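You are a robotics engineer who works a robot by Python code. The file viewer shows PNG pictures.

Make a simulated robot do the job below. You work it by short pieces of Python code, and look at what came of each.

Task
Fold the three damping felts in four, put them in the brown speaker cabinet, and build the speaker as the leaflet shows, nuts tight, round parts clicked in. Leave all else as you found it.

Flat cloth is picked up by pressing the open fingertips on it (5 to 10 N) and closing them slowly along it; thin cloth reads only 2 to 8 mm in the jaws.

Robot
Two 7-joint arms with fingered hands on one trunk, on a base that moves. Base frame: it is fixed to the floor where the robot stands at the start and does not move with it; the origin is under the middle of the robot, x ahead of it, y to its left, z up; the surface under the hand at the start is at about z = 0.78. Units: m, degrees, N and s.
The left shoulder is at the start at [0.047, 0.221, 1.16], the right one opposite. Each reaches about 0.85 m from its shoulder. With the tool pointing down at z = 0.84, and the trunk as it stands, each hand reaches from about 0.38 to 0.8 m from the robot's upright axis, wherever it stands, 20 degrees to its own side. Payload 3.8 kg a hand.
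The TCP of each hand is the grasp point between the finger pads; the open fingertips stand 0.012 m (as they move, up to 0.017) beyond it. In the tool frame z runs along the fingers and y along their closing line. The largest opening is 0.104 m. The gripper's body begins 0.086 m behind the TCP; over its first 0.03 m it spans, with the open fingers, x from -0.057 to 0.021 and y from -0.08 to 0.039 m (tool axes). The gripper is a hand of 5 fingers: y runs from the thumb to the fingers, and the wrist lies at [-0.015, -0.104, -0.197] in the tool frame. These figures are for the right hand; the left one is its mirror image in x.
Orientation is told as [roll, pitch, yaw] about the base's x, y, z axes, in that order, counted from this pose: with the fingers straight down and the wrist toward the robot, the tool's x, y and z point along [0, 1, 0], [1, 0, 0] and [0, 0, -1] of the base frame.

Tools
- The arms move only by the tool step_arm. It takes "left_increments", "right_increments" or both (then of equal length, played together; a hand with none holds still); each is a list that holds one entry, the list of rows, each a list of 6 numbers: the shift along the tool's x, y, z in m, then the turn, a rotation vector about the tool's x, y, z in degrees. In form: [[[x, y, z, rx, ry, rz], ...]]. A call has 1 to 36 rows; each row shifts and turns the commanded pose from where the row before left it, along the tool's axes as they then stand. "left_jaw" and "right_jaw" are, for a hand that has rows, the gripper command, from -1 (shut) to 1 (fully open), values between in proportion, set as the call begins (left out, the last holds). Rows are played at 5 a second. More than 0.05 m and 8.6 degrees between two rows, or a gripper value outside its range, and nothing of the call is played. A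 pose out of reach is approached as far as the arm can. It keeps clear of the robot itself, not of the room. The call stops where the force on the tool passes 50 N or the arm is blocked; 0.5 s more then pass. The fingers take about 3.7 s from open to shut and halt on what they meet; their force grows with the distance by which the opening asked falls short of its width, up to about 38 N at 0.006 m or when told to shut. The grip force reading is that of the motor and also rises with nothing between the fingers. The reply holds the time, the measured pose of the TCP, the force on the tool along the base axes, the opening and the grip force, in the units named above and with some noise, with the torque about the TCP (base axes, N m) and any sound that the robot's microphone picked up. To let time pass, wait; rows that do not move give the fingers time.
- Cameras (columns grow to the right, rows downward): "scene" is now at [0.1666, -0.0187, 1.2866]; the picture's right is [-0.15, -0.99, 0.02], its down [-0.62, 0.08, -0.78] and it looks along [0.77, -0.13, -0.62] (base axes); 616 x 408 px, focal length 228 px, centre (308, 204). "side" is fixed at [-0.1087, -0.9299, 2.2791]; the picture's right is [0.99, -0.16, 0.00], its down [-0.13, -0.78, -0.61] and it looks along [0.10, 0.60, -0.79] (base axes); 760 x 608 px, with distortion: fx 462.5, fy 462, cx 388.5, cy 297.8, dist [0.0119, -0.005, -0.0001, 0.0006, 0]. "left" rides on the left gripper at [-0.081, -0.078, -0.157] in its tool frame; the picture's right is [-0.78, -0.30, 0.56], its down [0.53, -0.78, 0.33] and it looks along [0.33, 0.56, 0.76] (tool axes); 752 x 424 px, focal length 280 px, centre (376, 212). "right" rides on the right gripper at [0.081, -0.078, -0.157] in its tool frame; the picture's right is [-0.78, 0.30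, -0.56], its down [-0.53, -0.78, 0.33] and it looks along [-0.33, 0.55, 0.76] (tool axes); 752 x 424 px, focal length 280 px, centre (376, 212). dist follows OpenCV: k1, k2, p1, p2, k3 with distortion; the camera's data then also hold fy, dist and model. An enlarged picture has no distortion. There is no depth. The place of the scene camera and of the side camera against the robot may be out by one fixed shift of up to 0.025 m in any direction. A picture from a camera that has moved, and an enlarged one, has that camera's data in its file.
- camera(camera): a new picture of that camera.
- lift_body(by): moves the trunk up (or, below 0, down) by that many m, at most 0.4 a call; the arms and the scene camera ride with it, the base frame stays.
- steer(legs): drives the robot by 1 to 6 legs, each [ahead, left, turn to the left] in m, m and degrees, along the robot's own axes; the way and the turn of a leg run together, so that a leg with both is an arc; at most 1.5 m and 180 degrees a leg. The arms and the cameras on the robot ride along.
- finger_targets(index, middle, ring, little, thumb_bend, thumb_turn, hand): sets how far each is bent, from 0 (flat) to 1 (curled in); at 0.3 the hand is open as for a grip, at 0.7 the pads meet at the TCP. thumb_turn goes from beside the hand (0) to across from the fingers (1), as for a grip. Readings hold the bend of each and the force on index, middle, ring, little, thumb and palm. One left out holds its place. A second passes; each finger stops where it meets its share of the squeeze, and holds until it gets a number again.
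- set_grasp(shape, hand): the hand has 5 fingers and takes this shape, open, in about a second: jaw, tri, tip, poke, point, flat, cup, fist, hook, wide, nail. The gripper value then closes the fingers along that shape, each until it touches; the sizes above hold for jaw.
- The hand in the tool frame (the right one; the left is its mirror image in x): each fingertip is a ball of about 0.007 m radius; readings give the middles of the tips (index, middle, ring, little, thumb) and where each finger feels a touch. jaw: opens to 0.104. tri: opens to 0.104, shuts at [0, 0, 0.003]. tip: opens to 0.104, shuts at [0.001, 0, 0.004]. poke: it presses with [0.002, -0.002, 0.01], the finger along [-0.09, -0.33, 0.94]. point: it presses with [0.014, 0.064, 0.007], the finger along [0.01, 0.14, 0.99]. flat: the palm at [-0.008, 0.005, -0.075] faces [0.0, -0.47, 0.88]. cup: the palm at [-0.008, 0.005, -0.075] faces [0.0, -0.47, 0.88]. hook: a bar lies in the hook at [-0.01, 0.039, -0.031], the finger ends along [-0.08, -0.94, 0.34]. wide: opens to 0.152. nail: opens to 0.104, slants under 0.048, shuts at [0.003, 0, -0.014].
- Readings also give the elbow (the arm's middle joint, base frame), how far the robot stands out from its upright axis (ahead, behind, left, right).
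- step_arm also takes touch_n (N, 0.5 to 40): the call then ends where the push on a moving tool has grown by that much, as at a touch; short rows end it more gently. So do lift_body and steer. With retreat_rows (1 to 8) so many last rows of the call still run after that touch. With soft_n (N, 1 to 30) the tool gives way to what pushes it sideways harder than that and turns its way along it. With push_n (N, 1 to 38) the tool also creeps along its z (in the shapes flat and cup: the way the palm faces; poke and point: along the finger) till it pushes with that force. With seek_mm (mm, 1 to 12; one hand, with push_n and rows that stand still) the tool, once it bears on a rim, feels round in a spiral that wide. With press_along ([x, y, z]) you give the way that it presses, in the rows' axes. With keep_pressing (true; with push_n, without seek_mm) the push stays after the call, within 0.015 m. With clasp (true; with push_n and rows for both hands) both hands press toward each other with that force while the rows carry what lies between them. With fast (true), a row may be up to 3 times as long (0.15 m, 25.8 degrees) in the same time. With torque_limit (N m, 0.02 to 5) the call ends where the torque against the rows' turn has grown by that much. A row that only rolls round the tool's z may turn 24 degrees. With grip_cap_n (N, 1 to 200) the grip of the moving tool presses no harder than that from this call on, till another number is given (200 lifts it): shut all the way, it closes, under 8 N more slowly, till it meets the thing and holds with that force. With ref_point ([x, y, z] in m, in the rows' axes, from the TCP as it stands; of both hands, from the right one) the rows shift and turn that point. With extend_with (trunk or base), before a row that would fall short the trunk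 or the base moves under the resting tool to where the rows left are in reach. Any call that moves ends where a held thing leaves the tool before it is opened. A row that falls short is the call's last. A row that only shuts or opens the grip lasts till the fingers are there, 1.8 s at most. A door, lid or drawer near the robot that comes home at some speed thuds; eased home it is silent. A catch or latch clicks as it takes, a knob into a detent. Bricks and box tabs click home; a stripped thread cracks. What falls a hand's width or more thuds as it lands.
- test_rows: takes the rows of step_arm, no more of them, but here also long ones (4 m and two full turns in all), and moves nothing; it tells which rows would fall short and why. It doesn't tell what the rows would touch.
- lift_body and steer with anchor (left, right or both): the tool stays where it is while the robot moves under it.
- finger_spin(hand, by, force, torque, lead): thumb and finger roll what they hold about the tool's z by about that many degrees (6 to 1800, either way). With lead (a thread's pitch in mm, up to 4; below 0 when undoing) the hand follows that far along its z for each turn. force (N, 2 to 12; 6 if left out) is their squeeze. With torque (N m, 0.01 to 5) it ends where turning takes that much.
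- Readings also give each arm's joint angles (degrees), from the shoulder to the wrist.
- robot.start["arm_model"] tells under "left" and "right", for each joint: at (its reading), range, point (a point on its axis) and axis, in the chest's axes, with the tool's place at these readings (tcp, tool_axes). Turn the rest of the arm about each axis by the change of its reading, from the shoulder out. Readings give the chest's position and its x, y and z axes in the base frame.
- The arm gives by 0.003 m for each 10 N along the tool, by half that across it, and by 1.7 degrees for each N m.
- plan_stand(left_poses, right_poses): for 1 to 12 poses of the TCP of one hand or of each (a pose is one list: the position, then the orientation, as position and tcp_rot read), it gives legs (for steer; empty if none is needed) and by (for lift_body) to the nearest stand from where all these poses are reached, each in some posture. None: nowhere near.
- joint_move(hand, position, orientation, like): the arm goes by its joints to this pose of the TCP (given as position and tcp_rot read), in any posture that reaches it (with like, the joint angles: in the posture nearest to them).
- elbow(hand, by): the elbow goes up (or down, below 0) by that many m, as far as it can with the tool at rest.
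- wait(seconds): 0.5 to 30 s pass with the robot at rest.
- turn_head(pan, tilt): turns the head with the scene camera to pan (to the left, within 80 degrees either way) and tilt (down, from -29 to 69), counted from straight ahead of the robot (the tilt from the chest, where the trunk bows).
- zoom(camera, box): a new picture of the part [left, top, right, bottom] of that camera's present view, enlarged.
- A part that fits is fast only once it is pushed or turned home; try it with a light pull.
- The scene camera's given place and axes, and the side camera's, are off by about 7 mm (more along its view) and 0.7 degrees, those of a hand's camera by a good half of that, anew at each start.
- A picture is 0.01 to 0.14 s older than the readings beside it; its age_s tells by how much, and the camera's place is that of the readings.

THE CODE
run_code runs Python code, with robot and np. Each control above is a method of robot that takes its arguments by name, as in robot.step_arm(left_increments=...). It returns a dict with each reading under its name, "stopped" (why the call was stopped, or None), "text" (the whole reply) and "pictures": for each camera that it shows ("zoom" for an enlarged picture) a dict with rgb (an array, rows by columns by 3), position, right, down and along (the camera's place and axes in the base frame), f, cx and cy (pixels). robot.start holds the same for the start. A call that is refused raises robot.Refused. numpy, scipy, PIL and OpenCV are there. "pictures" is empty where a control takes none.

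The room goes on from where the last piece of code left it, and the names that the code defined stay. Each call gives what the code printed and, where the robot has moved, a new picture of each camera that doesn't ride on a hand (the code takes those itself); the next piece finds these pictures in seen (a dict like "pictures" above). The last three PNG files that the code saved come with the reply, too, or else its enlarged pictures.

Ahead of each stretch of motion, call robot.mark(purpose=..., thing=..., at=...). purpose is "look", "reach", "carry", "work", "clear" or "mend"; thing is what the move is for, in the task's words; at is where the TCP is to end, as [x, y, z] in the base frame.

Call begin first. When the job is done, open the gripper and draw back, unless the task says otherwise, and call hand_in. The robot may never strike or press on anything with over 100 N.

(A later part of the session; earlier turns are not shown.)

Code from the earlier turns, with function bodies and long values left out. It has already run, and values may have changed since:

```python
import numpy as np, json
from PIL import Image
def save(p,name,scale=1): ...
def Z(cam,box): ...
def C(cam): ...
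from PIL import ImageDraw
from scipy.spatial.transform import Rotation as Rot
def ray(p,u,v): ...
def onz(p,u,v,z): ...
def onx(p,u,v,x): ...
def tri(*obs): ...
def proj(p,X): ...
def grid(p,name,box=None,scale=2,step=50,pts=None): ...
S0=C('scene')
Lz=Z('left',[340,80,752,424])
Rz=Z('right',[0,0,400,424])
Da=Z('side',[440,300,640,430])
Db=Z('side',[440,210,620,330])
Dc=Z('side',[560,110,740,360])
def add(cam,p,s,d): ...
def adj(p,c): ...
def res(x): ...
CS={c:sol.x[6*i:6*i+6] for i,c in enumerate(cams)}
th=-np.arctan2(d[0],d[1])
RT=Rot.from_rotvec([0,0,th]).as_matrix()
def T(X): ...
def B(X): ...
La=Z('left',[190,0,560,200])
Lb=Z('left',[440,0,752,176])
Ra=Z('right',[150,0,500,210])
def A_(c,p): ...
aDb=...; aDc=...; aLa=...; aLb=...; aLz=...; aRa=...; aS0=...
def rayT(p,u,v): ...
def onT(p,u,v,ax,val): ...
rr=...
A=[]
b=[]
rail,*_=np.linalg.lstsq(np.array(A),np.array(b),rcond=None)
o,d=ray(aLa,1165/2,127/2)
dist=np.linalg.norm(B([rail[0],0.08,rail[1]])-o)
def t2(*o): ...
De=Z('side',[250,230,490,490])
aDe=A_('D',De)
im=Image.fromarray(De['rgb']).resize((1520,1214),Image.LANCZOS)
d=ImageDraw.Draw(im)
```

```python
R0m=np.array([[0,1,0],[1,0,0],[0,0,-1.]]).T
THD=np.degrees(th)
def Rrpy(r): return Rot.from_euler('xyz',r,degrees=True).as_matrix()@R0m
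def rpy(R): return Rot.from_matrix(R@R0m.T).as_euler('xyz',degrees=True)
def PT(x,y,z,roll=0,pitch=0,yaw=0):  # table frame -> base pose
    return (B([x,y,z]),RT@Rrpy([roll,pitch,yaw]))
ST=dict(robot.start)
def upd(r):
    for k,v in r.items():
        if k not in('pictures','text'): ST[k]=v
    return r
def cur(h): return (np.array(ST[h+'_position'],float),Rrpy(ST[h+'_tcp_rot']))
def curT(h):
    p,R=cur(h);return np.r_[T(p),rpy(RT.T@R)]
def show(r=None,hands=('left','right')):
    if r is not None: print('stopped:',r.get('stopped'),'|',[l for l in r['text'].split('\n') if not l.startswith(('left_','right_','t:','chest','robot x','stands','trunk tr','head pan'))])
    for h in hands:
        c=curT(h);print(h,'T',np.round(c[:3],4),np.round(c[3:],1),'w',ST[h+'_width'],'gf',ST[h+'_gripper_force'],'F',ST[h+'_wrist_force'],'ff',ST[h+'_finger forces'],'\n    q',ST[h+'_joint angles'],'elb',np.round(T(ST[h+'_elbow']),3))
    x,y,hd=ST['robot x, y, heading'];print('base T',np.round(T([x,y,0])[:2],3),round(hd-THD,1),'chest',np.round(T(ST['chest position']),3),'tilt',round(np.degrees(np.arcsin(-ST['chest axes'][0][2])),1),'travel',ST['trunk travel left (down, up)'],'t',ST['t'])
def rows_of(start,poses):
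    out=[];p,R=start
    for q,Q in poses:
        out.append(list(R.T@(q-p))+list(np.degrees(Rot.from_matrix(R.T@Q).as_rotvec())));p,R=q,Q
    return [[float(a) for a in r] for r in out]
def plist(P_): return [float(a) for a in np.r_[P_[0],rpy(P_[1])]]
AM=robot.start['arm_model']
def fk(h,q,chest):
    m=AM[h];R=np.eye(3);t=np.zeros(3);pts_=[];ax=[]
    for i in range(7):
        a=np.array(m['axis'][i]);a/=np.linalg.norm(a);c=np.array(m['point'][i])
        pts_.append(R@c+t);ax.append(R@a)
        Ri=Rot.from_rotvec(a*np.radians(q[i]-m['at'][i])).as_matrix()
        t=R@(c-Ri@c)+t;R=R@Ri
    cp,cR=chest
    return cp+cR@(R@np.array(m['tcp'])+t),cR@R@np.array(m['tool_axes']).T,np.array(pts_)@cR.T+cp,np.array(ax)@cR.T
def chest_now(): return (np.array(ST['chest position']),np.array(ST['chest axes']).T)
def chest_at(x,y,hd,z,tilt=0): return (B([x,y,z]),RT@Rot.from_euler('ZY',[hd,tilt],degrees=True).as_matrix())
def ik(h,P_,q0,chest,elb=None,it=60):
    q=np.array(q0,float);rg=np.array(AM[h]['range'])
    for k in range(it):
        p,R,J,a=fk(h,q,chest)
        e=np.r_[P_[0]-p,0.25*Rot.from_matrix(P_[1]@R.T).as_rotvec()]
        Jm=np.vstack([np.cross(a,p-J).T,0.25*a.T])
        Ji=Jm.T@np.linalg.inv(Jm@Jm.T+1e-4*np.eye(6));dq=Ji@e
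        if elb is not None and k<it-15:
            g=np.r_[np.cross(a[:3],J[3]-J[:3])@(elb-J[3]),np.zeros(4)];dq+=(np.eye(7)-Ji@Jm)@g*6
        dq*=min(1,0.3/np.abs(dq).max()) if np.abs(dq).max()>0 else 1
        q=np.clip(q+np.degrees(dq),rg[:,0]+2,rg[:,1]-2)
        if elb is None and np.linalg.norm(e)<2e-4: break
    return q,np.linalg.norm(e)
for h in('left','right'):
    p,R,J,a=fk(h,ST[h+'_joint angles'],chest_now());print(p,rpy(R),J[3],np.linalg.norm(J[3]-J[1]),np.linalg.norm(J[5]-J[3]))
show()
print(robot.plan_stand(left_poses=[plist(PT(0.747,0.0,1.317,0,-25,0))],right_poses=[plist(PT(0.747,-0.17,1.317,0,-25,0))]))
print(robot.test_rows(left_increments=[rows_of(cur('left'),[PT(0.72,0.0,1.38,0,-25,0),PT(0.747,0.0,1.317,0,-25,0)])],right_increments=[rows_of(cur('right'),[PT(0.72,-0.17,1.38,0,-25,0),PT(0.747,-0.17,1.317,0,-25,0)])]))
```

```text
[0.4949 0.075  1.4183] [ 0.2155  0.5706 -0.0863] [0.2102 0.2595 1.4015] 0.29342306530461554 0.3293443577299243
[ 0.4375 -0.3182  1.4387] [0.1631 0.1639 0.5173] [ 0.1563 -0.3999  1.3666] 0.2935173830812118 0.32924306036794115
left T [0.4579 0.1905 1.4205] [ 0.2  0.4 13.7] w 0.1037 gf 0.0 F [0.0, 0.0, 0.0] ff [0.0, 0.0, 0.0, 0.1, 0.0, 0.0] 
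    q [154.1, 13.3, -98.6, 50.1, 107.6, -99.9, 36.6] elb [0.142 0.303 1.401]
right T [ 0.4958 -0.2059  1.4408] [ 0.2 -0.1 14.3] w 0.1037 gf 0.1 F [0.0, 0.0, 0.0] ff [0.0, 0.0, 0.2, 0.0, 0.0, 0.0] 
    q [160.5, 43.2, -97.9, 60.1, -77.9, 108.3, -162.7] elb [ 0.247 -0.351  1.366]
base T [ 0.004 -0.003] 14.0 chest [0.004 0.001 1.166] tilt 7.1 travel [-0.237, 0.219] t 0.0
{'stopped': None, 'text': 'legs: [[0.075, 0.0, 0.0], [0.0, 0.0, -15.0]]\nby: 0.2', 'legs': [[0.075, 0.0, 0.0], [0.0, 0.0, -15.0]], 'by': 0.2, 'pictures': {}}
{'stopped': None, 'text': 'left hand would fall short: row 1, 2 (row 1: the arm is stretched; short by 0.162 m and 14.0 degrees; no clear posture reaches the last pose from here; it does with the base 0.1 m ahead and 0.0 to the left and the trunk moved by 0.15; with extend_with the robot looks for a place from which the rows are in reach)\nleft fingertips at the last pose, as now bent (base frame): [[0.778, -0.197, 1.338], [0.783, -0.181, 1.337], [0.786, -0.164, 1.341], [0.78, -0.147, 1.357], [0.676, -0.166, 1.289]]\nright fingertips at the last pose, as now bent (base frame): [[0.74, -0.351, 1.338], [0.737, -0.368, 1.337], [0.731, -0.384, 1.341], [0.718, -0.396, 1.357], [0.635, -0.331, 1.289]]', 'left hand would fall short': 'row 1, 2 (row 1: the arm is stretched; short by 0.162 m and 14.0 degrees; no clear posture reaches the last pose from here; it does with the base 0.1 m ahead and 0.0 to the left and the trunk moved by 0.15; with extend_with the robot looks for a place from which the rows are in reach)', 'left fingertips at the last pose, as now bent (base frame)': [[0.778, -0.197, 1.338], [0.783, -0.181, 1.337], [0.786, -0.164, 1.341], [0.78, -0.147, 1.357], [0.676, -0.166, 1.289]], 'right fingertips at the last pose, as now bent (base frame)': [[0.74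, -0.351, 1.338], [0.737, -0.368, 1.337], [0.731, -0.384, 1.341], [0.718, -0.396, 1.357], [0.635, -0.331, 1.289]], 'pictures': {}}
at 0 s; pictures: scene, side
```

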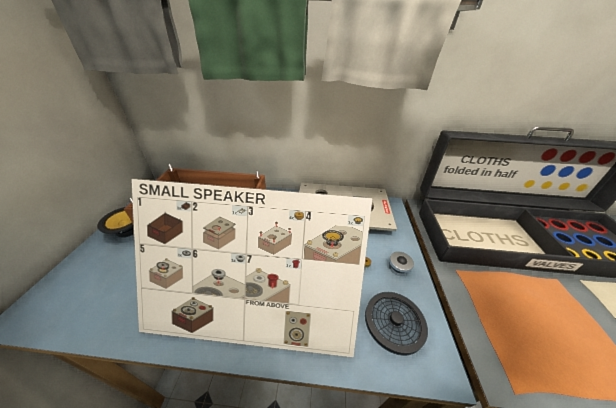

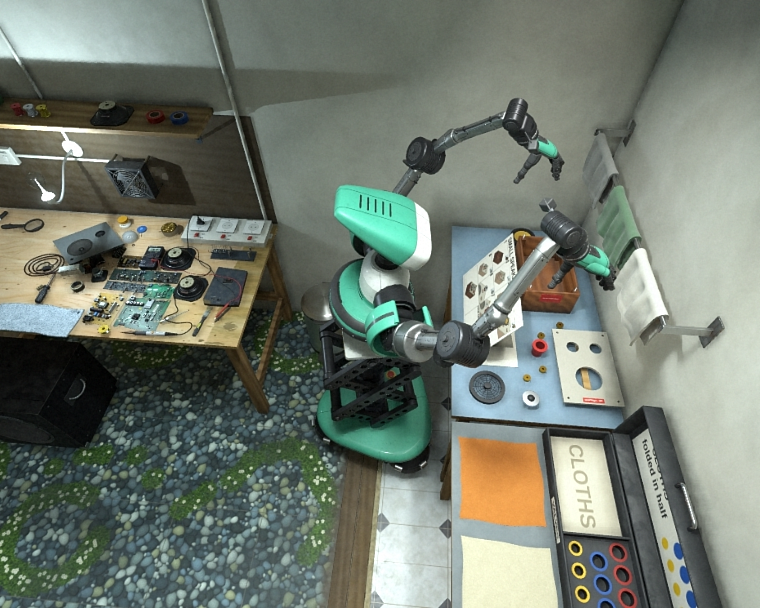

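```python
ZT=0.788
def dbox(p,lo,hi):
    d=np.maximum(np.maximum(np.array(lo)-p,p-np.array(hi)),0);return np.linalg.norm(d,axis=1)
LEAF0=np.array([0.327,0.795]);LEAFu=np.array([0.152,0.255]);LEAFl=np.linalg.norm(LEAFu);LEAFu/=LEAFl
BAFFLE_ON=False
def room(p):
    q=p[:,[0,2]]-LEAF0;loc=np.c_[q@LEAFu,q@np.array([LEAFu[1],-LEAFu[0]]),p[:,1]]
    o={'leaf':np.minimum(dbox(loc,[0,0,-0.063],[LEAFl,0.005,0.356]),dbox(p,[0.40,-0.02,ZT],[0.485,0.31,0.93])),'wallL':0.667-p[:,1],'wallB':0.86-p[:,0],
       'table':dbox(p,[0.2825,-1.5,0.70],[0.845,0.66,ZT]),
       'rail':np.minimum(dbox(p,[0.739,-0.24,1.308],[0.755,0.625,1.325]),np.minimum(dbox(p,[0.735,0.615,1.30],[0.86,0.625,1.335]),dbox(p,[0.735,-0.24,1.30],[0.86,-0.228,1.335]))),
       'case':np.minimum(dbox(p,[0.58,-0.9,ZT],[0.8,-0.3,0.86]),dbox(p,[0.76,-0.9,ZT],[0.86,-0.3,1.05]))}
    if BAFFLE_ON: o['cab']=dbox(p,[0.547,0.197,ZT],[0.737,0.487,0.922])
    else: o['cab']=np.min([dbox(p,[0.547,0.197,ZT],[0.556,0.487,0.915]),dbox(p,[0.728,0.197,ZT],[0.737,0.487,0.915]),dbox(p,[0.547,0.197,ZT],[0.737,0.206,0.915]),dbox(p,[0.547,0.478,ZT],[0.737,0.487,0.915])],0)
    return o
def handpts(h,w=0.03):
    s=1 if h=='right' else -1;L=[]
    for x in(0.008,-0.012,-0.03,-0.046):
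        L+=[(x,w/2+0.02,-0.03,0.011),(x,0.022+w/5,-0.06,0.012),(x,0.027,-0.09,0.012)]
    L+=[(0,-w/2-0.015,-0.025,0.011),(0,-w/3-0.03,-0.06,0.014),(0,-0.052,-0.095,0.022),(-0.018,-0.01,-0.11,0.038),(-0.015,-0.06,-0.14,0.043),(-0.015,-0.085,-0.172,0.043),(-0.015,-0.104,-0.197,0.055),(0.081,-0.078,-0.165,0.028)]
    L=np.array(L);L[:,0]*=s;return L
def body(h,P_,J=None,w=0.03):
    H=handpts(h,w);p=P_[0]+H[:,:3]@P_[1].T;r=H[:,3]
    if J is not None:
        t=np.linspace(0,1,9)[:,None]
        p=np.vstack([p,J[3]+t*(J[5]-J[3]),J[1]+t*(J[3]-J[1])]);r=np.r_[r,[0.065,0.05,0.045,0.04,0.034,0.034,0.034,0.036,0.04],np.full(9,0.052)]
    return p@RT,r
def clear(h,P_,J=None,w=0.03,skip=()):
    p,r=body(h,P_,J,w);o=room(p);m={k:(v-r) for k,v in o.items() if k not in skip}
    k=min(m,key=lambda k:m[k].min());return round(float(m[k].min()),3),k,int(m[k].argmin())
def handgap(PL,PR):
    a,ra=body('left',PL);b,rb=body('right',PR);return round(float((np.linalg.norm(a[:,None]-b[None],axis=2)-ra[:,None]-rb[None]).min()),3)
def elbows(h,P_,chest):
    # all elbow places on the circle, with clearance and wrist bend
    S=chest[0]+chest[1]@np.array(AM[h]['point'][1]);W=P_[0]+P_[1]@np.array([-0.015 if h=='right' else 0.015,-0.104,-0.197])
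    d=np.linalg.norm(W-S);u=(W-S)/d
    if d>0.612: return d,None
    a=(0.2934**2-0.3293**2+d*d)/(2*d);r=np.sqrt(0.2934**2-a*a)
    dn=np.array([0,0,-1.]);dn-=u*(dn@u);dn/=np.linalg.norm(dn);out=np.cross(u,dn)*(1 if h=='left' else -1)
    res=[]
    for s in range(0,151,30):
        E=S+a*u+r*(np.cos(np.radians(s))*dn+np.sin(np.radians(s))*out);J=np.array([S,S,S,E,E,W,W])
        fl=P_[1]@np.array([0,0.602,0.799]);bend=np.degrees(np.arccos(fl@(W-E)/0.3293))
        c=clear(h,P_,J);res.append(f"{c[0]*1000:.0f}{c[1][0]}/{bend:.0f}")
    return d,res
def ev(stand,L):
    ch=chest_at(*stand);print('stand',stand)
    for nm,h,p in L:
        d,r=elbows(h,PT(*p),ch);print('  ',nm,h[0],round(d,3),r)
LAY=[('lay0','left',(0.46,0.58,0.95,0,-30,5)),('lay1','left',(0.32,0.58,0.815,0,-30,5)),('lay0','right',(0.46,0.43,0.95,0,-30,22)),('lay1','right',(0.32,0.43,0.815,0,-30,22)),
('pinch+90','left',(0.38,0.505,0.80,0,0,90)),('pinch-90','left',(0.38,0.49,0.80,0,0,-90)),('pinch+90','right',(0.38,0.505,0.80,0,0,90)),
('cab-90','left',(0.64,0.345,0.83,0,0,-90)),('cab-90hi','left',(0.64,0.24,0.92,0,0,-90)),('cab-90hi','left',(0.64,0.45,0.92,0,0,-90)),('cab+90','left',(0.64,0.345,0.83,0,0,90)),('cab+90','right',(0.64,0.345,0.83,0,0,90))]
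print(handgap(PT(0.32,0.58,0.815,0,-30,5),PT(0.32,0.43,0.815,0,-30,22)))
for st in[(0.04,0.19,0,1.25,3),(0.03,0.2,20,1.25,3),(0.02,0.15,40,1.28,3)]: ev(st,LAY)
```

```text
-0.01
stand (0.04, 0.19, 0, 1.25, 3)
   lay0 l 0.308 ['29w/55', '29w/39', '6w/24', '-73w/22', '-99w/35', '-63w/51']
   lay1 l 0.359 ['23t/67', '23t/44', '23t/22', '23t/11', '-44w/31', '-97w/54']
   lay0 r 0.465 ['15l/55', '15l/66', '15l/73', '15l/75', '15l/70', '15l/60']
   lay1 r 0.495 ['23t/59', '23t/73', '23t/83', '23t/86', '23t/83', '23t/73']
   pinch+90 l 0.377 ['26t/97', '26t/106', '-22w/106', '-52w/96', '-16w/80', '26t/59']
   pinch-90 l 0.439 ['18w/114', '18w/99', '-22w/80', '-80w/60', '-86w/43', '-40w/36']
   pinch+90 r 0.588 ['9l/54', '9l/49', '9l/41', '9l/31', '9l/23', '9l/21']
   cab-90 l 0.613 None
   cab-90hi l 0.59 ['18l/90', '24c/83', '24c/74', '24c/65', '24c/60', '24c/58']
   cab-90hi l 0.603 ['19c/99', '19c/94', '19c/87', '19c/80', '19c/76', '19c/75']
   cab+90 l 0.608 ['-24l/93', '-25l/95', '-13l/94', '4l/90', '20l/84', '26c/78']
   cab+90 r 0.67 None
stand (0.03, 0.2, 20, 1.25, 3)
   lay0 l 0.363 ['29w/49', '29w/38', '-45w/29', '-105w/28', '-106w/35', '-48w/46']
   lay1 l 0.375 ['23t/45', '23t/24', '23t/2', '-48w/21', '-105w/42', '-103w/62']
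   lay0 r 0.409 ['15l/61', '15l/75', '15l/84', '15l/86', '15l/81', '15l/70']
   lay1 r 0.461 ['23t/68', '23t/83', '23t/94', '23t/98', '23t/93', '23t/81']
   pinch+90 l 0.447 ['26t/98', '26t/106', '-2w/104', '-27w/95', '6w/79', '26t/60']
   pinch-90 l 0.501 ['18w/107', '18w/94', '-27w/78', '-68w/62', '-64w/49', '-15w/45']
   pinch+90 r 0.528 ['9l/61', '9l/53', '9l/42', '9l/29', '9l/14', '9l/5']
   cab-90 l 0.696 None
   cab-90hi l 0.677 None
   cab-90hi l 0.685 None
   cab+90 l 0.691 None
   cab+90 r 0.601 ['-30l/69', '-30l/64', '-8l/57', '18l/50', '30c/45', '30c/44']
stand (0.02, 0.15, 40, 1.28, 3)
   lay0 l 0.475 ['29w/44', '29w/32', '28w/19', '-18w/12', '-20w/20', '25w/32']
   lay1 l 0.469 ['23t/42', '23t/24', '23t/6', '10w/14', '-26w/32', '-14w/49']
   lay0 r 0.407 ['15l/63', '15l/79', '8l/89', '15l/92', '15l/87', '15l/76']
   lay1 r 0.483 ['23t/73', '23t/88', '23t/98', '23t/100', '23t/94', '23t/82']
   pinch+90 l 0.536 ['26t/84', '26t/90', '26t/89', '26t/82', '26t/71', '26t/57']
   pinch-90 l 0.611 ['18w/92', '18w/88', '18w/82', '18w/77', '18w/73', '18w/72']
   pinch+90 r 0.522 ['9l/56', '9l/49', '9l/39', '9l/26', '9l/12', '9l/4']
   cab-90 l 0.791 None
   cab-90hi l 0.761 None
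   cab-90hi l 0.788 None
   cab+90 l 0.764 None
   cab+90 r 0.572 ['-38l/71', '-30l/63', '-8l/52', '30c/41', '30c/33', '30c/32']
at 0 s; pictures: none, as the robot has not moved
```

```python
def onB(p,u,v,ax,val):
    o,d=ray(p,u,v);return o+d*(val-o[ax])/d[ax]
for y in(-0.08,-0.11,-0.14):
    print(y,[np.round(onB(aDe,u/2,v/2,1,y)[[0,2]],3) for u,v in[(985,668),(965,815),(575,735),(605,882),(772,622),(652,600),(745,803)]])
for z in (0.06,0.15):
    print(z,[np.round(onB(aDe,u/2,v/2,2,z)[:2],3) for u,v in[(950,1135),(1040,1040),(1047,900),(1030,780),(492,900),(520,975),(840,1100)]])
for z in(0.3,0.4):print('bin',onT(aDe,440/2,335/2,2,z),onT(aDe,540/2,425/2,2,z),onT(aDe,540/2,247/2,2,z))
print('bin foot',onT(aDe,490/2,540/2,2,0),onT(aDe,525/2,605/2,2,0.02),onT(aDe,600/2,590/2,2,0))
print('legs',onT(aDe,1095/2,1175/2,2,0),onT(aDe,1105/2,430/2,2,0))
Sb=Z('scene',[0,280,616,408]);save(Sb,'a.png',2)
```

```text
-0.08 [array([0.15 , 0.659]), array([0.145, 0.378]), array([-0.193,  0.645]), array([-0.196,  0.35 ]), array([-0.025,  0.783]), array([-0.115,  0.841]), array([-0.059,  0.472])]
-0.11 [array([0.142, 0.715]), array([0.136, 0.444]), array([-0.19 ,  0.702]), array([-0.192,  0.417]), array([-0.027,  0.835]), array([-0.114,  0.891]), array([-0.06 ,  0.535])]
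-0.14 [array([0.133, 0.771]), array([0.128, 0.511]), array([-0.186,  0.759]), array([-0.189,  0.485]), array([-0.03 ,  0.887]), array([-0.113,  0.941]), array([-0.062,  0.598])]
0.06 [array([ 0.105, -0.271]), array([ 0.214, -0.192]), array([ 0.253, -0.046]), array([0.264, 0.093]), array([-0.332,  0.048]), array([-0.308, -0.039]), array([ 0.002, -0.219])]
0.15 [array([ 0.097, -0.298]), array([ 0.201, -0.222]), array([ 0.238, -0.082]), array([0.249, 0.051]), array([-0.323,  0.008]), array([-0.299, -0.075]), array([-0.002, -0.249])]
bin [-0.4682  0.5348  0.3   ] [-0.3324  0.4195  0.3   ] [-0.3764  0.6738  0.3   ]
bin [-0.4376  0.4602  0.4   ] [-0.3087  0.3508  0.4   ] [-0.3505  0.5922  0.4   ]
bin foot [-0.4351  0.4497  0.    ] [-0.3716  0.351   0.02  ] [-0.2893  0.3904  0.    ]
legs [ 0.3161 -0.2466  0.    ] [0.3164 0.6762 0.    ]
at 0 s; pictures: a.png
```

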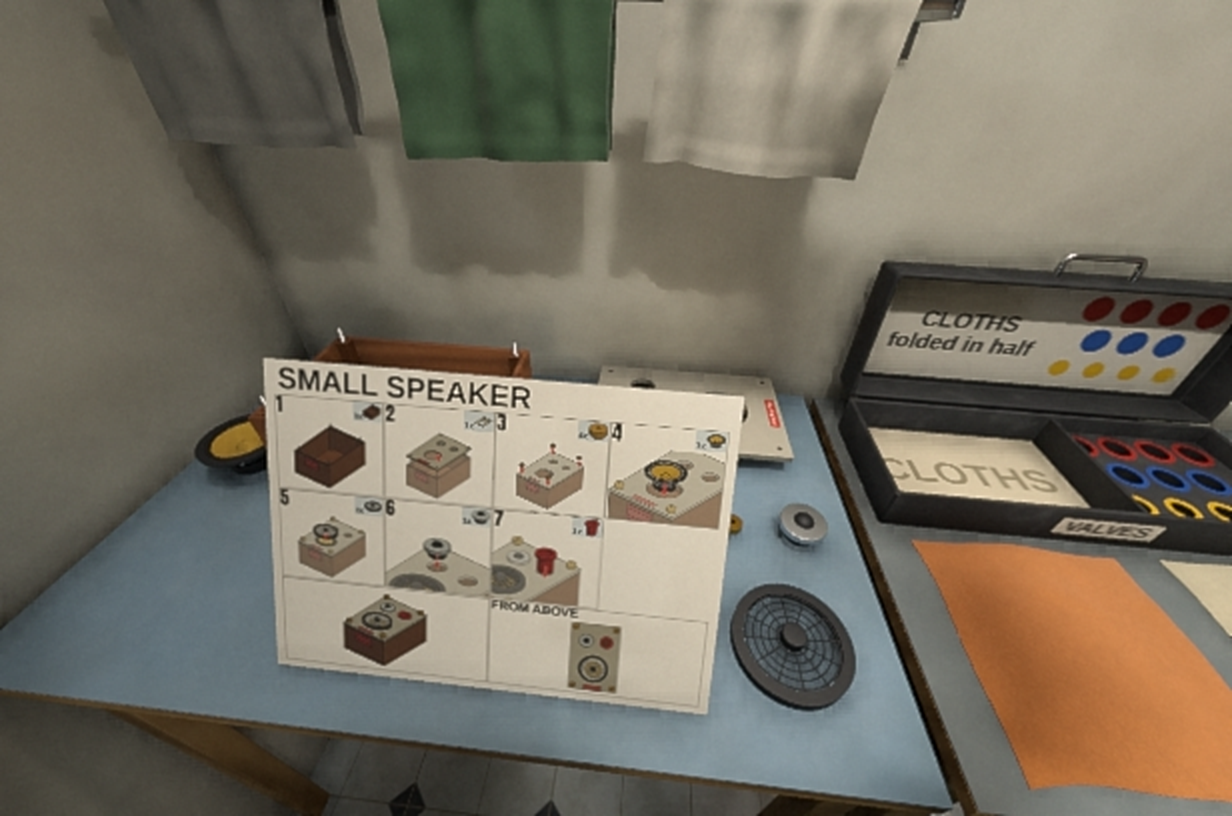

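```python
def PL_(x,y,z,pitch,yaw,lean=0):
    p,R=PT(x,y,z,0,pitch,yaw);return (p,R@Rot.from_euler('y',lean,degrees=True).as_matrix())
# sign check: lean>0 moves the top toward tool -x (right)
print(T(PL_(0,0,0,0,0,15)[1]@np.array([0,0,-1])))
print('rail')
for sep in(0.16,0.17):
  for pl,pr,ll,lr in[(-28,-28,-10,10),(-28,-28,-12,12),(-28,-28,0,22),(-20,-38,0,0),(-20,-38,0,8),(-22,-35,-3,12),(-38,-20,0,8)]:
    a=PL_(0.747,0.48+sep/2,1.317,pl,0,ll);b=PL_(0.747,0.48-sep/2,1.317,pr,0,lr)
    print(sep,pl,pr,ll,lr,handgap(a,b),clear('left',a,w=0.06,skip=('rail',)))
print('lay')
for pl,pr,yl,yr,ll,lr in[(-30,-30,5,30,0,0),(-30,-30,0,25,0,0),(-20,-38,0,10,0,0),(-20,-38,0,15,0,0),(-20,-38,5,20,0,0),(-22,-38,3,18,0,5),(-38,-22,0,20,0,0),(-30,-30,3,22,0,8)]:
    o=[]
    for x,z in[(0.46,0.945),(0.39,0.87),(0.32,0.812)]:
        a=PL_(x,0.59,z,pl,yl,ll);b=PL_(x,0.43,z,pr,yr,lr);o.append((clear('left',a,skip=('table',))[:2],clear('right',b,skip=('table',))[:2]))
    print(pl,pr,yl,yr,ll,lr,handgap(a,b),o)
```

```text
[-0.     -0.2588  0.9659]
rail
0.16 -28 -28 -10 10 0.002 (0.003, 'wallL', 18)
0.16 -28 -28 -12 12 0.014 (-0.004, 'wallL', 18)
0.16 -28 -28 0 22 0.012 (0.037, 'wallL', 18)
0.16 -20 -38 0 0 0.001 (0.037, 'wallL', 18)
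0.16 -20 -38 0 8 0.003 (0.037, 'wallL', 18)
0.16 -22 -35 -3 12 0.003 (0.027, 'wallL', 18)
0.16 -38 -20 0 8 0.011 (0.037, 'wallL', 18)
0.17 -28 -28 -10 10 0.012 (-0.002, 'wallL', 18)
0.17 -28 -28 -12 12 0.024 (-0.009, 'wallL', 18)
0.17 -28 -28 0 22 0.022 (0.032, 'wallL', 18)
0.17 -20 -38 0 0 0.002 (0.032, 'wallL', 18)
0.17 -20 -38 0 8 0.008 (0.032, 'wallL', 18)
0.17 -22 -35 -3 12 0.01 (0.022, 'wallL', 18)
0.17 -38 -20 0 8 0.015 (0.032, 'wallL', 18)
lay
-30 -30 5 30 0 0 0.02 [((0.019, 'wallL'), (0.012, 'leaf')), ((0.019, 'wallL'), (0.019, 'leaf')), ((0.019, 'wallL'), (0.031, 'leaf'))]
-30 -30 0 25 0 0 0.016 [((0.007, 'wallL'), (0.013, 'leaf')), ((0.007, 'wallL'), (0.018, 'leaf')), ((0.007, 'wallL'), (0.029, 'leaf'))]
-20 -38 0 10 0 0 0.014 [((0.007, 'wallL'), (0.014, 'leaf')), ((0.007, 'wallL'), (0.019, 'leaf')), ((0.007, 'wallL'), (0.027, 'leaf'))]
-20 -38 0 15 0 0 0.024 [((0.007, 'wallL'), (0.014, 'leaf')), ((0.007, 'wallL'), (0.02, 'leaf')), ((0.007, 'wallL'), (0.027, 'leaf'))]
-20 -38 5 20 0 0 0.033 [((0.018, 'wallL'), (0.014, 'leaf')), ((0.018, 'wallL'), (0.018, 'leaf')), ((0.018, 'wallL'), (0.027, 'leaf'))]
-22 -38 3 18 0 5 0.031 [((0.016, 'wallL'), (0.01, 'leaf')), ((0.016, 'wallL'), (0.013, 'leaf')), ((0.016, 'wallL'), (0.023, 'leaf'))]
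-38 -22 0 20 0 0 0.009 [((0.007, 'wallL'), (0.016, 'leaf')), ((0.007, 'wallL'), (0.02, 'leaf')), ((0.007, 'wallL'), (0.027, 'leaf'))]
-30 -30 3 22 0 8 0.023 [((0.017, 'wallL'), (0.002, 'leaf')), ((0.017, 'wallL'), (0.011, 'leaf')), ((0.017, 'wallL'), (0.024, 'leaf'))]
at 0 s; pictures: none, as the robot has not moved
```

```python
def elbow_pt(h,P_,chest,s):
    S=chest[0]+chest[1]@np.array(AM[h]['point'][1]);W=P_[0]+P_[1]@np.array([-0.015 if h=='right' else 0.015,-0.104,-0.197])
    d=min(np.linalg.norm(W-S),0.615);u=(W-S)/np.linalg.norm(W-S)
    a=(0.2934**2-0.3293**2+d*d)/(2*d);r=np.sqrt(0.2934**2-a*a)
    dn=np.array([0,0,-1.]);dn-=u*(dn@u);dn/=np.linalg.norm(dn);out=np.cross(u,dn)*(1 if h=='left' else -1)
    return S+a*u+r*(np.cos(np.radians(s))*dn+np.sin(np.radians(s))*out)
def sols(h,P_,chest,s,n=14,seed=0):
    rng=np.random.default_rng(seed);E=elbow_pt(h,P_,chest,s);out=[]
    for k in range(n):
        q0=np.array([60,30,-40,70,0,0,0.])+rng.uniform(-1,1,7)*[30,15,40,20,140,70,150]
        q,e=ik(h,P_,q0,chest,elb=E,it=70)
        if e<2e-3:
            J=fk(h,q,chest)[2]
            if np.linalg.norm(J[3]-E)<0.05 and not any(np.abs(q-o).max()<30 for o in out): out.append(q)
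    return [list(np.round(o).astype(int).tolist()) for o in out]
W_=(0.02,-0.02,-3,1.31,2);F_=(0.04,0.17,35,1.31,2)
for nm,h,P_,st,ss in[('rail','left',PL_(0.747,-0.005,1.317,-24,0,-5),W_,(30,70)),('lay0','left',PL_(0.46,0.59,0.945,-22,5),F_,(20,50)),('lay1','left',PL_(0.32,0.59,0.812,-22,5),F_,(20,50)),
  ('rail','right',PL_(0.747,-0.165,1.317,-33,0,15),W_,(30,70)),('lay0','right',PL_(0.46,0.43,0.945,-36,20),F_,(30,80)),('lay1','right',PL_(0.32,0.43,0.812,-36,20),F_,(30,80)),('pinch','right',PT(0.38,0.51,0.8,0,0,90),F_,(30,90)),('cab','right',PT(0.64,0.345,0.83,0,0,90),F_,(70,120))]:
    for s in ss: print(nm,h,s,sols(h,P_,chest_at(*st),s,n=10))
print(handgap(PL_(0.747,-0.005,1.317,-24,0,-5),PL_(0.747,-0.165,1.317,-33,0,15)))
```

```text
rail left 30 [[80, 8, -40, 69, -162, 77, -142], [75, 1, -29, 69, 8, -78, 31]]
rail left 70 [[93, 18, -65, 69, -143, 70, -129], [91, 17, -62, 69, 35, -71, 50]]
lay0 left 20 [[14, 15, -16, 97, -147, 47, 163], [14, 15, -16, 97, 33, -47, -17]]
lay0 left 50 [[26, 36, -40, 97, -146, 35, -170], [26, 36, -40, 97, 34, -35, 10]]
lay1 left 20 [[-11, 13, -1, 96, -124, 35, 127], [-11, 13, -1, 96, 57, -35, -53]]
lay1 left 50 [[-6, 36, -22, 96, -127, 18, 154], [-6, 37, -22, 96, 53, -17, -25]]
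rail right 30 [[67, 16, -25, 79, -152, 62, -156], [67, 15, -25, 79, 28, -62, 24]]
rail right 70 [[87, 34, -64, 79, -133, 48, -133], [86, 34, -63, 79, 46, -48, 46]]
lay0 right 30 [[20, 17, -63, 103, 132, 82, -98], [20, 17, -63, 103, -48, -82, 82]]
lay0 right 80 [[57, 22, -102, 103, 162, 100, -72], [63, 21, -107, 103, -13, -101, 113]]
lay1 right 30 [[21, 4, -90, 77, 129, 93, -71], [21, 4, -90, 77, -52, -93, 108]]
lay1 right 80 [[44, -2, -119, 77, 162, 106, -54], [50, -6, -127, 77, -7, -107, 133]]
pinch right 30 [[28, 7, -52, 72, 32, -48, -13], [28, 7, -52, 72, -148, 49, 167]]
pinch right 90 [[64, 14, -106, 72, 50, -26, 27], [64, 14, -106, 72, -130, 27, -153]]
cab right 70 [[49, 33, -60, 55, -90, 46, 125], [47, 32, -55, 55, 86, -48, -55]]
cab right 120 [[83, 29, -135, 55, -8, 26, 96], [69, 36, -102, 55, -52, 32, 117], [65, 36, -95, 55, 120, -34, -60]]
0.008
at 0 s; pictures: none, as the robot has not moved
```

```python
def mark(purpose,thing,at): robot.mark(purpose=purpose,thing=thing,at=[float(a) for a in at])
def leg_to(x,y,hd):
    # one leg (an arc) that ends at table-frame stand x,y,hd
    bx,by,bh=ST['robot x, y, heading'];tgt=B([x,y,0])[:2]-[bx,by];dh=(hd+THD-bh+180)%360-180
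    a=np.radians(bh);v=np.array([[np.cos(a),np.sin(a)],[-np.sin(a),np.cos(a)]])@tgt;w=np.radians(dh)
    M=np.eye(2) if abs(w)<1e-4 else np.array([[np.sin(w),-(1-np.cos(w))],[1-np.cos(w),np.sin(w)]])/w
    s=np.linalg.solve(M,v);return [float(s[0]),float(s[1]),float(dh)]
mark('reach','white damping felt',B([0.747,-0.085,1.317]))
r=upd(robot.lift_body(by=0.15,anchor='both'));show(r)
lg=leg_to(0.02,-0.02,-3);print(lg)
r=upd(robot.steer(legs=[lg]));show(r)
```

```text
stopped: None | []
left T [0.4581 0.1909 1.4199] [ 0.2  0.3 13.8] w 0.1037 gf 0.1 F [-0.1, 0.0, 0.1] ff [0.0, 0.0, 0.0, 0.0, 0.1, 0.0] 
    q [140.8, 28.4, -106.0, 84.5, 102.8, -82.1, 53.4] elb [0.109 0.372 1.519]
right T [ 0.4961 -0.2066  1.4398] [ 0.2 -0.1 14.1] w 0.1037 gf 0.0 F [-0.1, 0.1, 0.0] ff [0.0, 0.0, 0.0, 0.1, 0.1, 0.1] 
    q [147.8, 64.1, -105.1, 94.7, -80.9, 92.3, -150.5] elb [ 0.215 -0.433  1.441]
base T [ 0.004 -0.003] 14.0 chest [-0.029 -0.008  1.318] tilt 0.6 travel [-0.387, 0.069] t 2.9
[0.01468869812260587, -0.018345399786201397, -17.03734031099765]
stopped: None | []
left T [0.5101 0.0327 1.4207] [ 0.3  0.3 -3. ] w 0.1037 gf 0.1 F [-0.3, -0.1, 0.0] ff [0.0, 0.0, 0.1, 0.0, 0.0, 0.0] 
    q [140.8, 28.4, -105.9, 84.4, 102.8, -82.1, 53.3] elb [0.229 0.308 1.519]
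right T [ 0.4317 -0.3587  1.4406] [ 0.2 -0.1 -2.7] w 0.1037 gf 0.1 F [0.0, 0.1, -0.1] ff [0.0, 0.0, 0.1, 0.0, 0.0, 0.1] 
    q [147.8, 64.0, -105.0, 94.5, -80.8, 92.3, -150.5] elb [ 0.098 -0.493  1.441]
base T [ 0.016 -0.017] -2.8 chest [-0.013 -0.016  1.318] tilt 0.6 travel [-0.387, 0.069] t 4.8
at 5 s; pictures: scene, side
```

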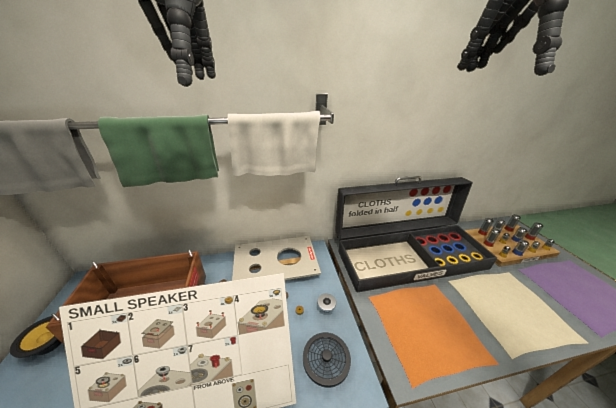

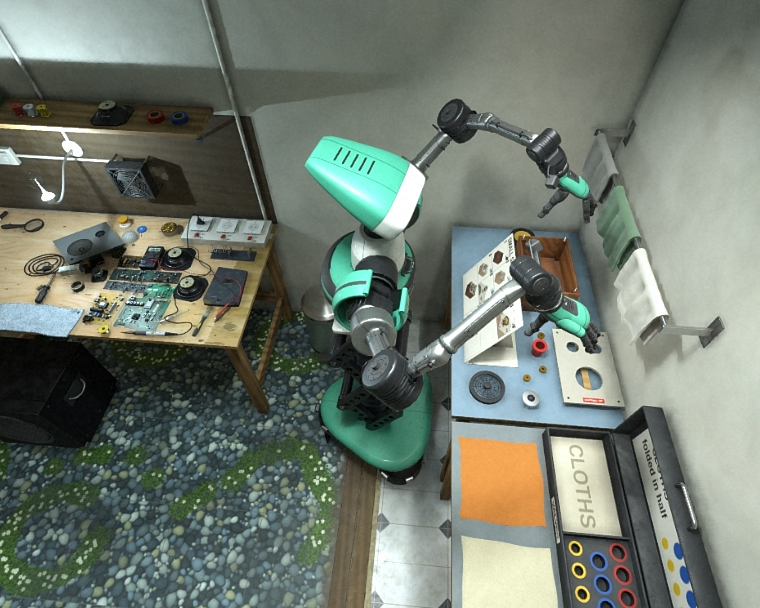

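```python
def swivel(h,q=None,chest=None):
    q=ST[h+'_joint angles'] if q is None else q;chest=chest or chest_now()
    J=fk(h,q,chest)[2];S,E,W=J[1],J[3],J[5];u=(W-S)/np.linalg.norm(W-S)
    dn=np.array([0,0,-1.]);dn-=u*(dn@u);dn/=np.linalg.norm(dn);out=np.cross(u,dn)*(1 if h=='left' else -1)
    return round(float(np.degrees(np.arctan2((E-S)@out,(E-S)@dn))),1),round(float(np.linalg.norm(W-S)),3)
ch0=(np.array(robot.start['chest position']),np.array(robot.start['chest axes']).T)
for h in('left','right'): print(swivel(h,robot.start[h+'_joint angles'],ch0),swivel(h))
S1a=Z('scene',[320,160,616,400]);save(S1a,'a.png',2)
S1b=Z('scene',[90,80,350,220]);save(S1b,'b.png',2)
```

```text
(115.1, 0.587) (116.2, 0.5)
(77.5, 0.567) (82.9, 0.465)
at 5 s; pictures: a.png, b.png
```

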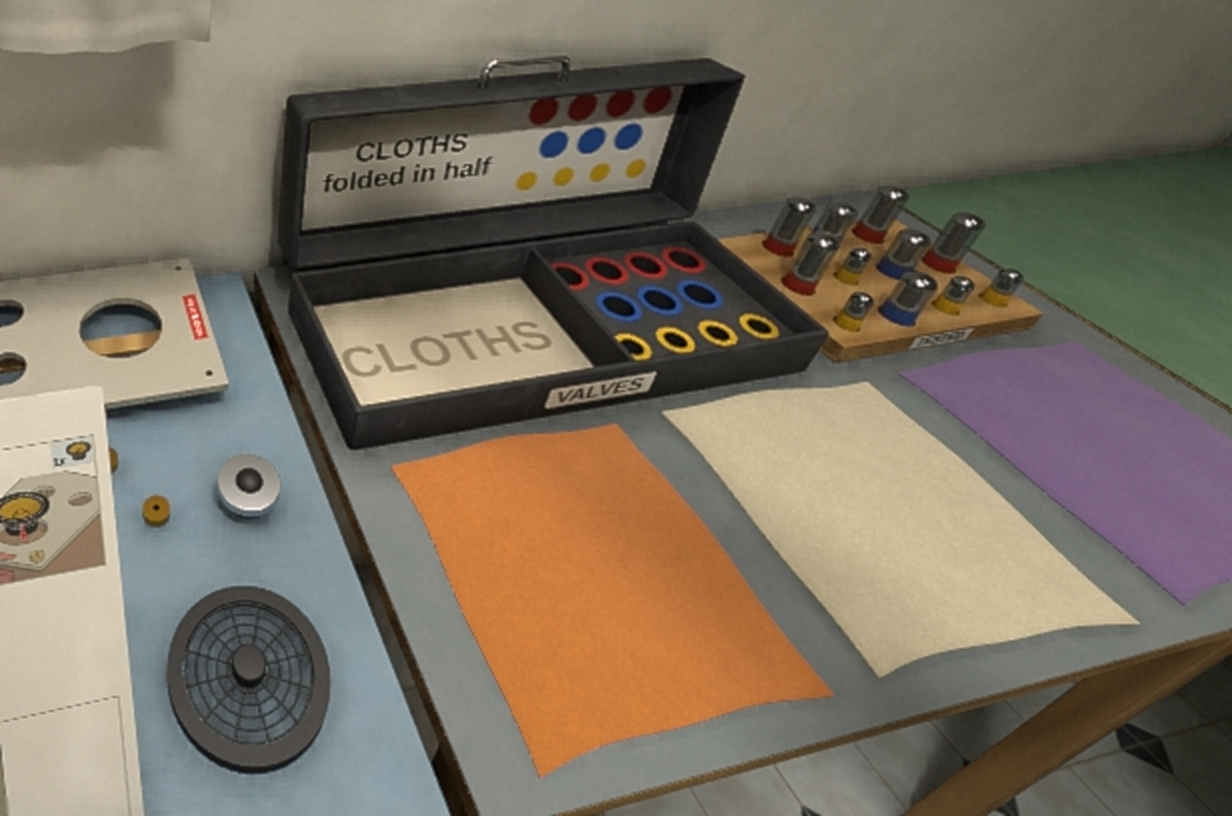

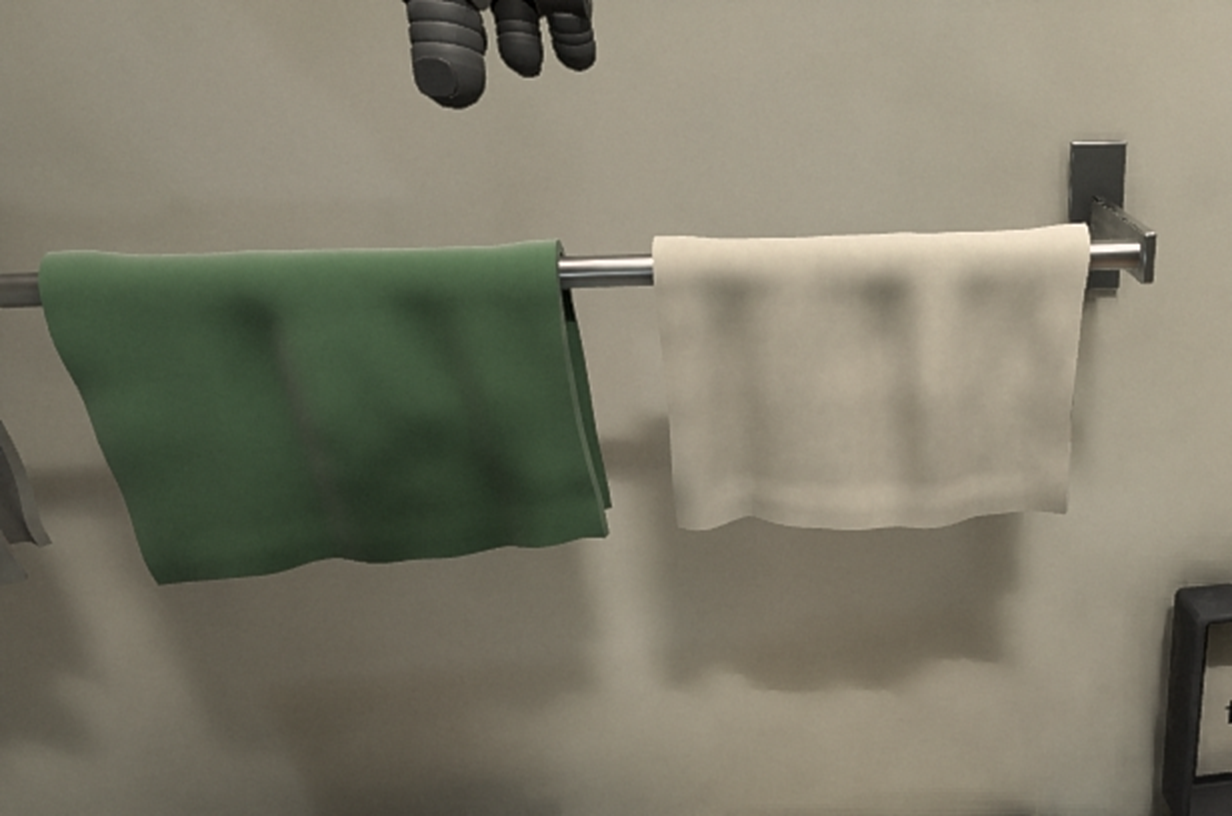

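```python
def off(P_,x=0,y=0,z=0): return (P_[0]+P_[1]@np.array([x,y,z]),P_[1])
def railposes(yc,x=0.747,z=1.3166):
    return PL_(x,yc+0.08,z,-24,0,-5),PL_(x,yc-0.08,z,-33,0,15)
GL,GR=railposes(-0.085)
def pick_sol(h,P_,s,q0,chest=None):
    chest=chest or chest_now();q,e=ik(h,P_,q0,chest,elb=elbow_pt(h,P_,chest,s),it=90);return q,e
def simjoint(h,q1,n=12,w=0.104):
    q0=np.array(ST[h+'_joint angles'])
    for t in np.linspace(0,1,n):
        p,R,J,a=fk(h,q0+t*(q1-q0),chest_now());print('  ',np.round(T(p),3),clear(h,(p,R),J,w))
AL,AR=off(GL,z=-0.075),off(GR,z=-0.075)
qL,e=pick_sol('left',AL,30,[75,1,-29,69,8,-78,31]);print(qL,e);simjoint('left',qL,7)
qR,e=pick_sol('right',AR,60,[86,34,-63,79,46,-48,46]);print(qR,e);simjoint('right',qR)
```

```text
[ 83.5609  -0.1391 -28.0118  60.7785  11.3145 -79.6392  28.8802] 2.619145641953991e-16
   [0.515 0.033 1.418] (0.183, 'rail', 9)
   [ 0.543 -0.013  1.438] (0.187, 'rail', 9)
   [ 0.569 -0.05   1.459] (0.202, 'rail', 9)
   [ 0.598 -0.068  1.475] (0.187, 'wallB', 9)
   [ 0.635 -0.065  1.475] (0.155, 'wallB', 9)
   [ 0.677 -0.039  1.449] (0.116, 'wallB', 9)
   [0.717 0.002 1.385] (0.077, 'wallB', 9)
[ 85.4615  32.7151 -52.9698  76.6265  49.2333 -54.9542  37.059 ] 1.2714627539054784e-16
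   [ 0.437 -0.359  1.439] (0.275, 'rail', 0)
   [ 0.464 -0.265  1.463] (0.246, 'rail', 3)
   [ 0.477 -0.184  1.508] (0.233, 'rail', 9)
   [ 0.484 -0.128  1.57 ] (0.258, 'rail', 9)
   [ 0.497 -0.106  1.634] (0.286, 'wallB', 0)
   [ 0.524 -0.117  1.685] (0.276, 'wallB', 0)
   [ 0.568 -0.148  1.707] (0.257, 'wallB', 0)
   [ 0.62  -0.185  1.691] (0.229, 'wallB', 0)
   [ 0.671 -0.214  1.638] (0.191, 'wallB', 0)
   [ 0.707 -0.224  1.557] (0.15, 'wallB', 0)
   [ 0.72  -0.212  1.465] (0.106, 'wallB', 9)
   [ 0.708 -0.184  1.377] (0.085, 'rail', 9)
at 5 s; pictures: none, as the robot has not moved
```

```python
def jmove(h,P_,q):
    l=plist(P_);return upd(robot.joint_move(hand=h,position=l[:3],orientation=l[3:],like=[float(a) for a in q]))
mark('reach','white damping felt',GL[0])
r=jmove('left',AL,qL);show(r,['left'])
mark('reach','white damping felt',GR[0])
try:
    r=jmove('right',AR,qR);show(r,['right'])
except robot.Refused as e: print('refused',e)
print(swivel('left'),swivel('right'))
L1=C('left');R1=C('right')
railpts=[B([0.7472,y,1.3166]) for y in(-0.23,-0.2,-0.165,-0.005,0.029,0.05,0.076,0.31)]
grid(L1,'l.png',scale=2,step=0,pts=railpts);grid(R1,'r.png',scale=2,step=0,pts=railpts)
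```

```text
stopped: None | []
left T [0.7169 0.0023 1.3847] [ -4.7 -24.1  -0.1] w 0.1037 gf 0.1 F [0.8, 0.2, -0.2] ff [0.0, 0.0, 0.0, 0.1, 0.0, 0.0] 
    q [98.4, 13.6, -63.5, 59.3, 41.6, -70.7, 45.3] elb [0.331 0.232 1.368]
base T [ 0.016 -0.017] -2.8 chest [-0.013 -0.016  1.318] tilt 0.6 travel [-0.387, 0.069] t 7.5
stopped: None | []
right T [ 0.7078 -0.1843  1.3775] [ 15.  -32.9  -0.2] w 0.1037 gf 0.1 F [0.1, 0.2, 0.0] ff [0.1, 0.1, 0.0, 0.1, 0.1, 0.1] 
    q [105.1, 38.3, -85.0, 75.3, 63.7, -41.9, 47.8] elb [ 0.252 -0.409  1.38 ]
base T [ 0.016 -0.017] -2.8 chest [-0.013 -0.016  1.317] tilt 0.6 travel [-0.387, 0.069] t 12.4
(69.1, 0.569) (86.6, 0.527)
at 12 s; pictures: scene, side, l.png, r.png
```

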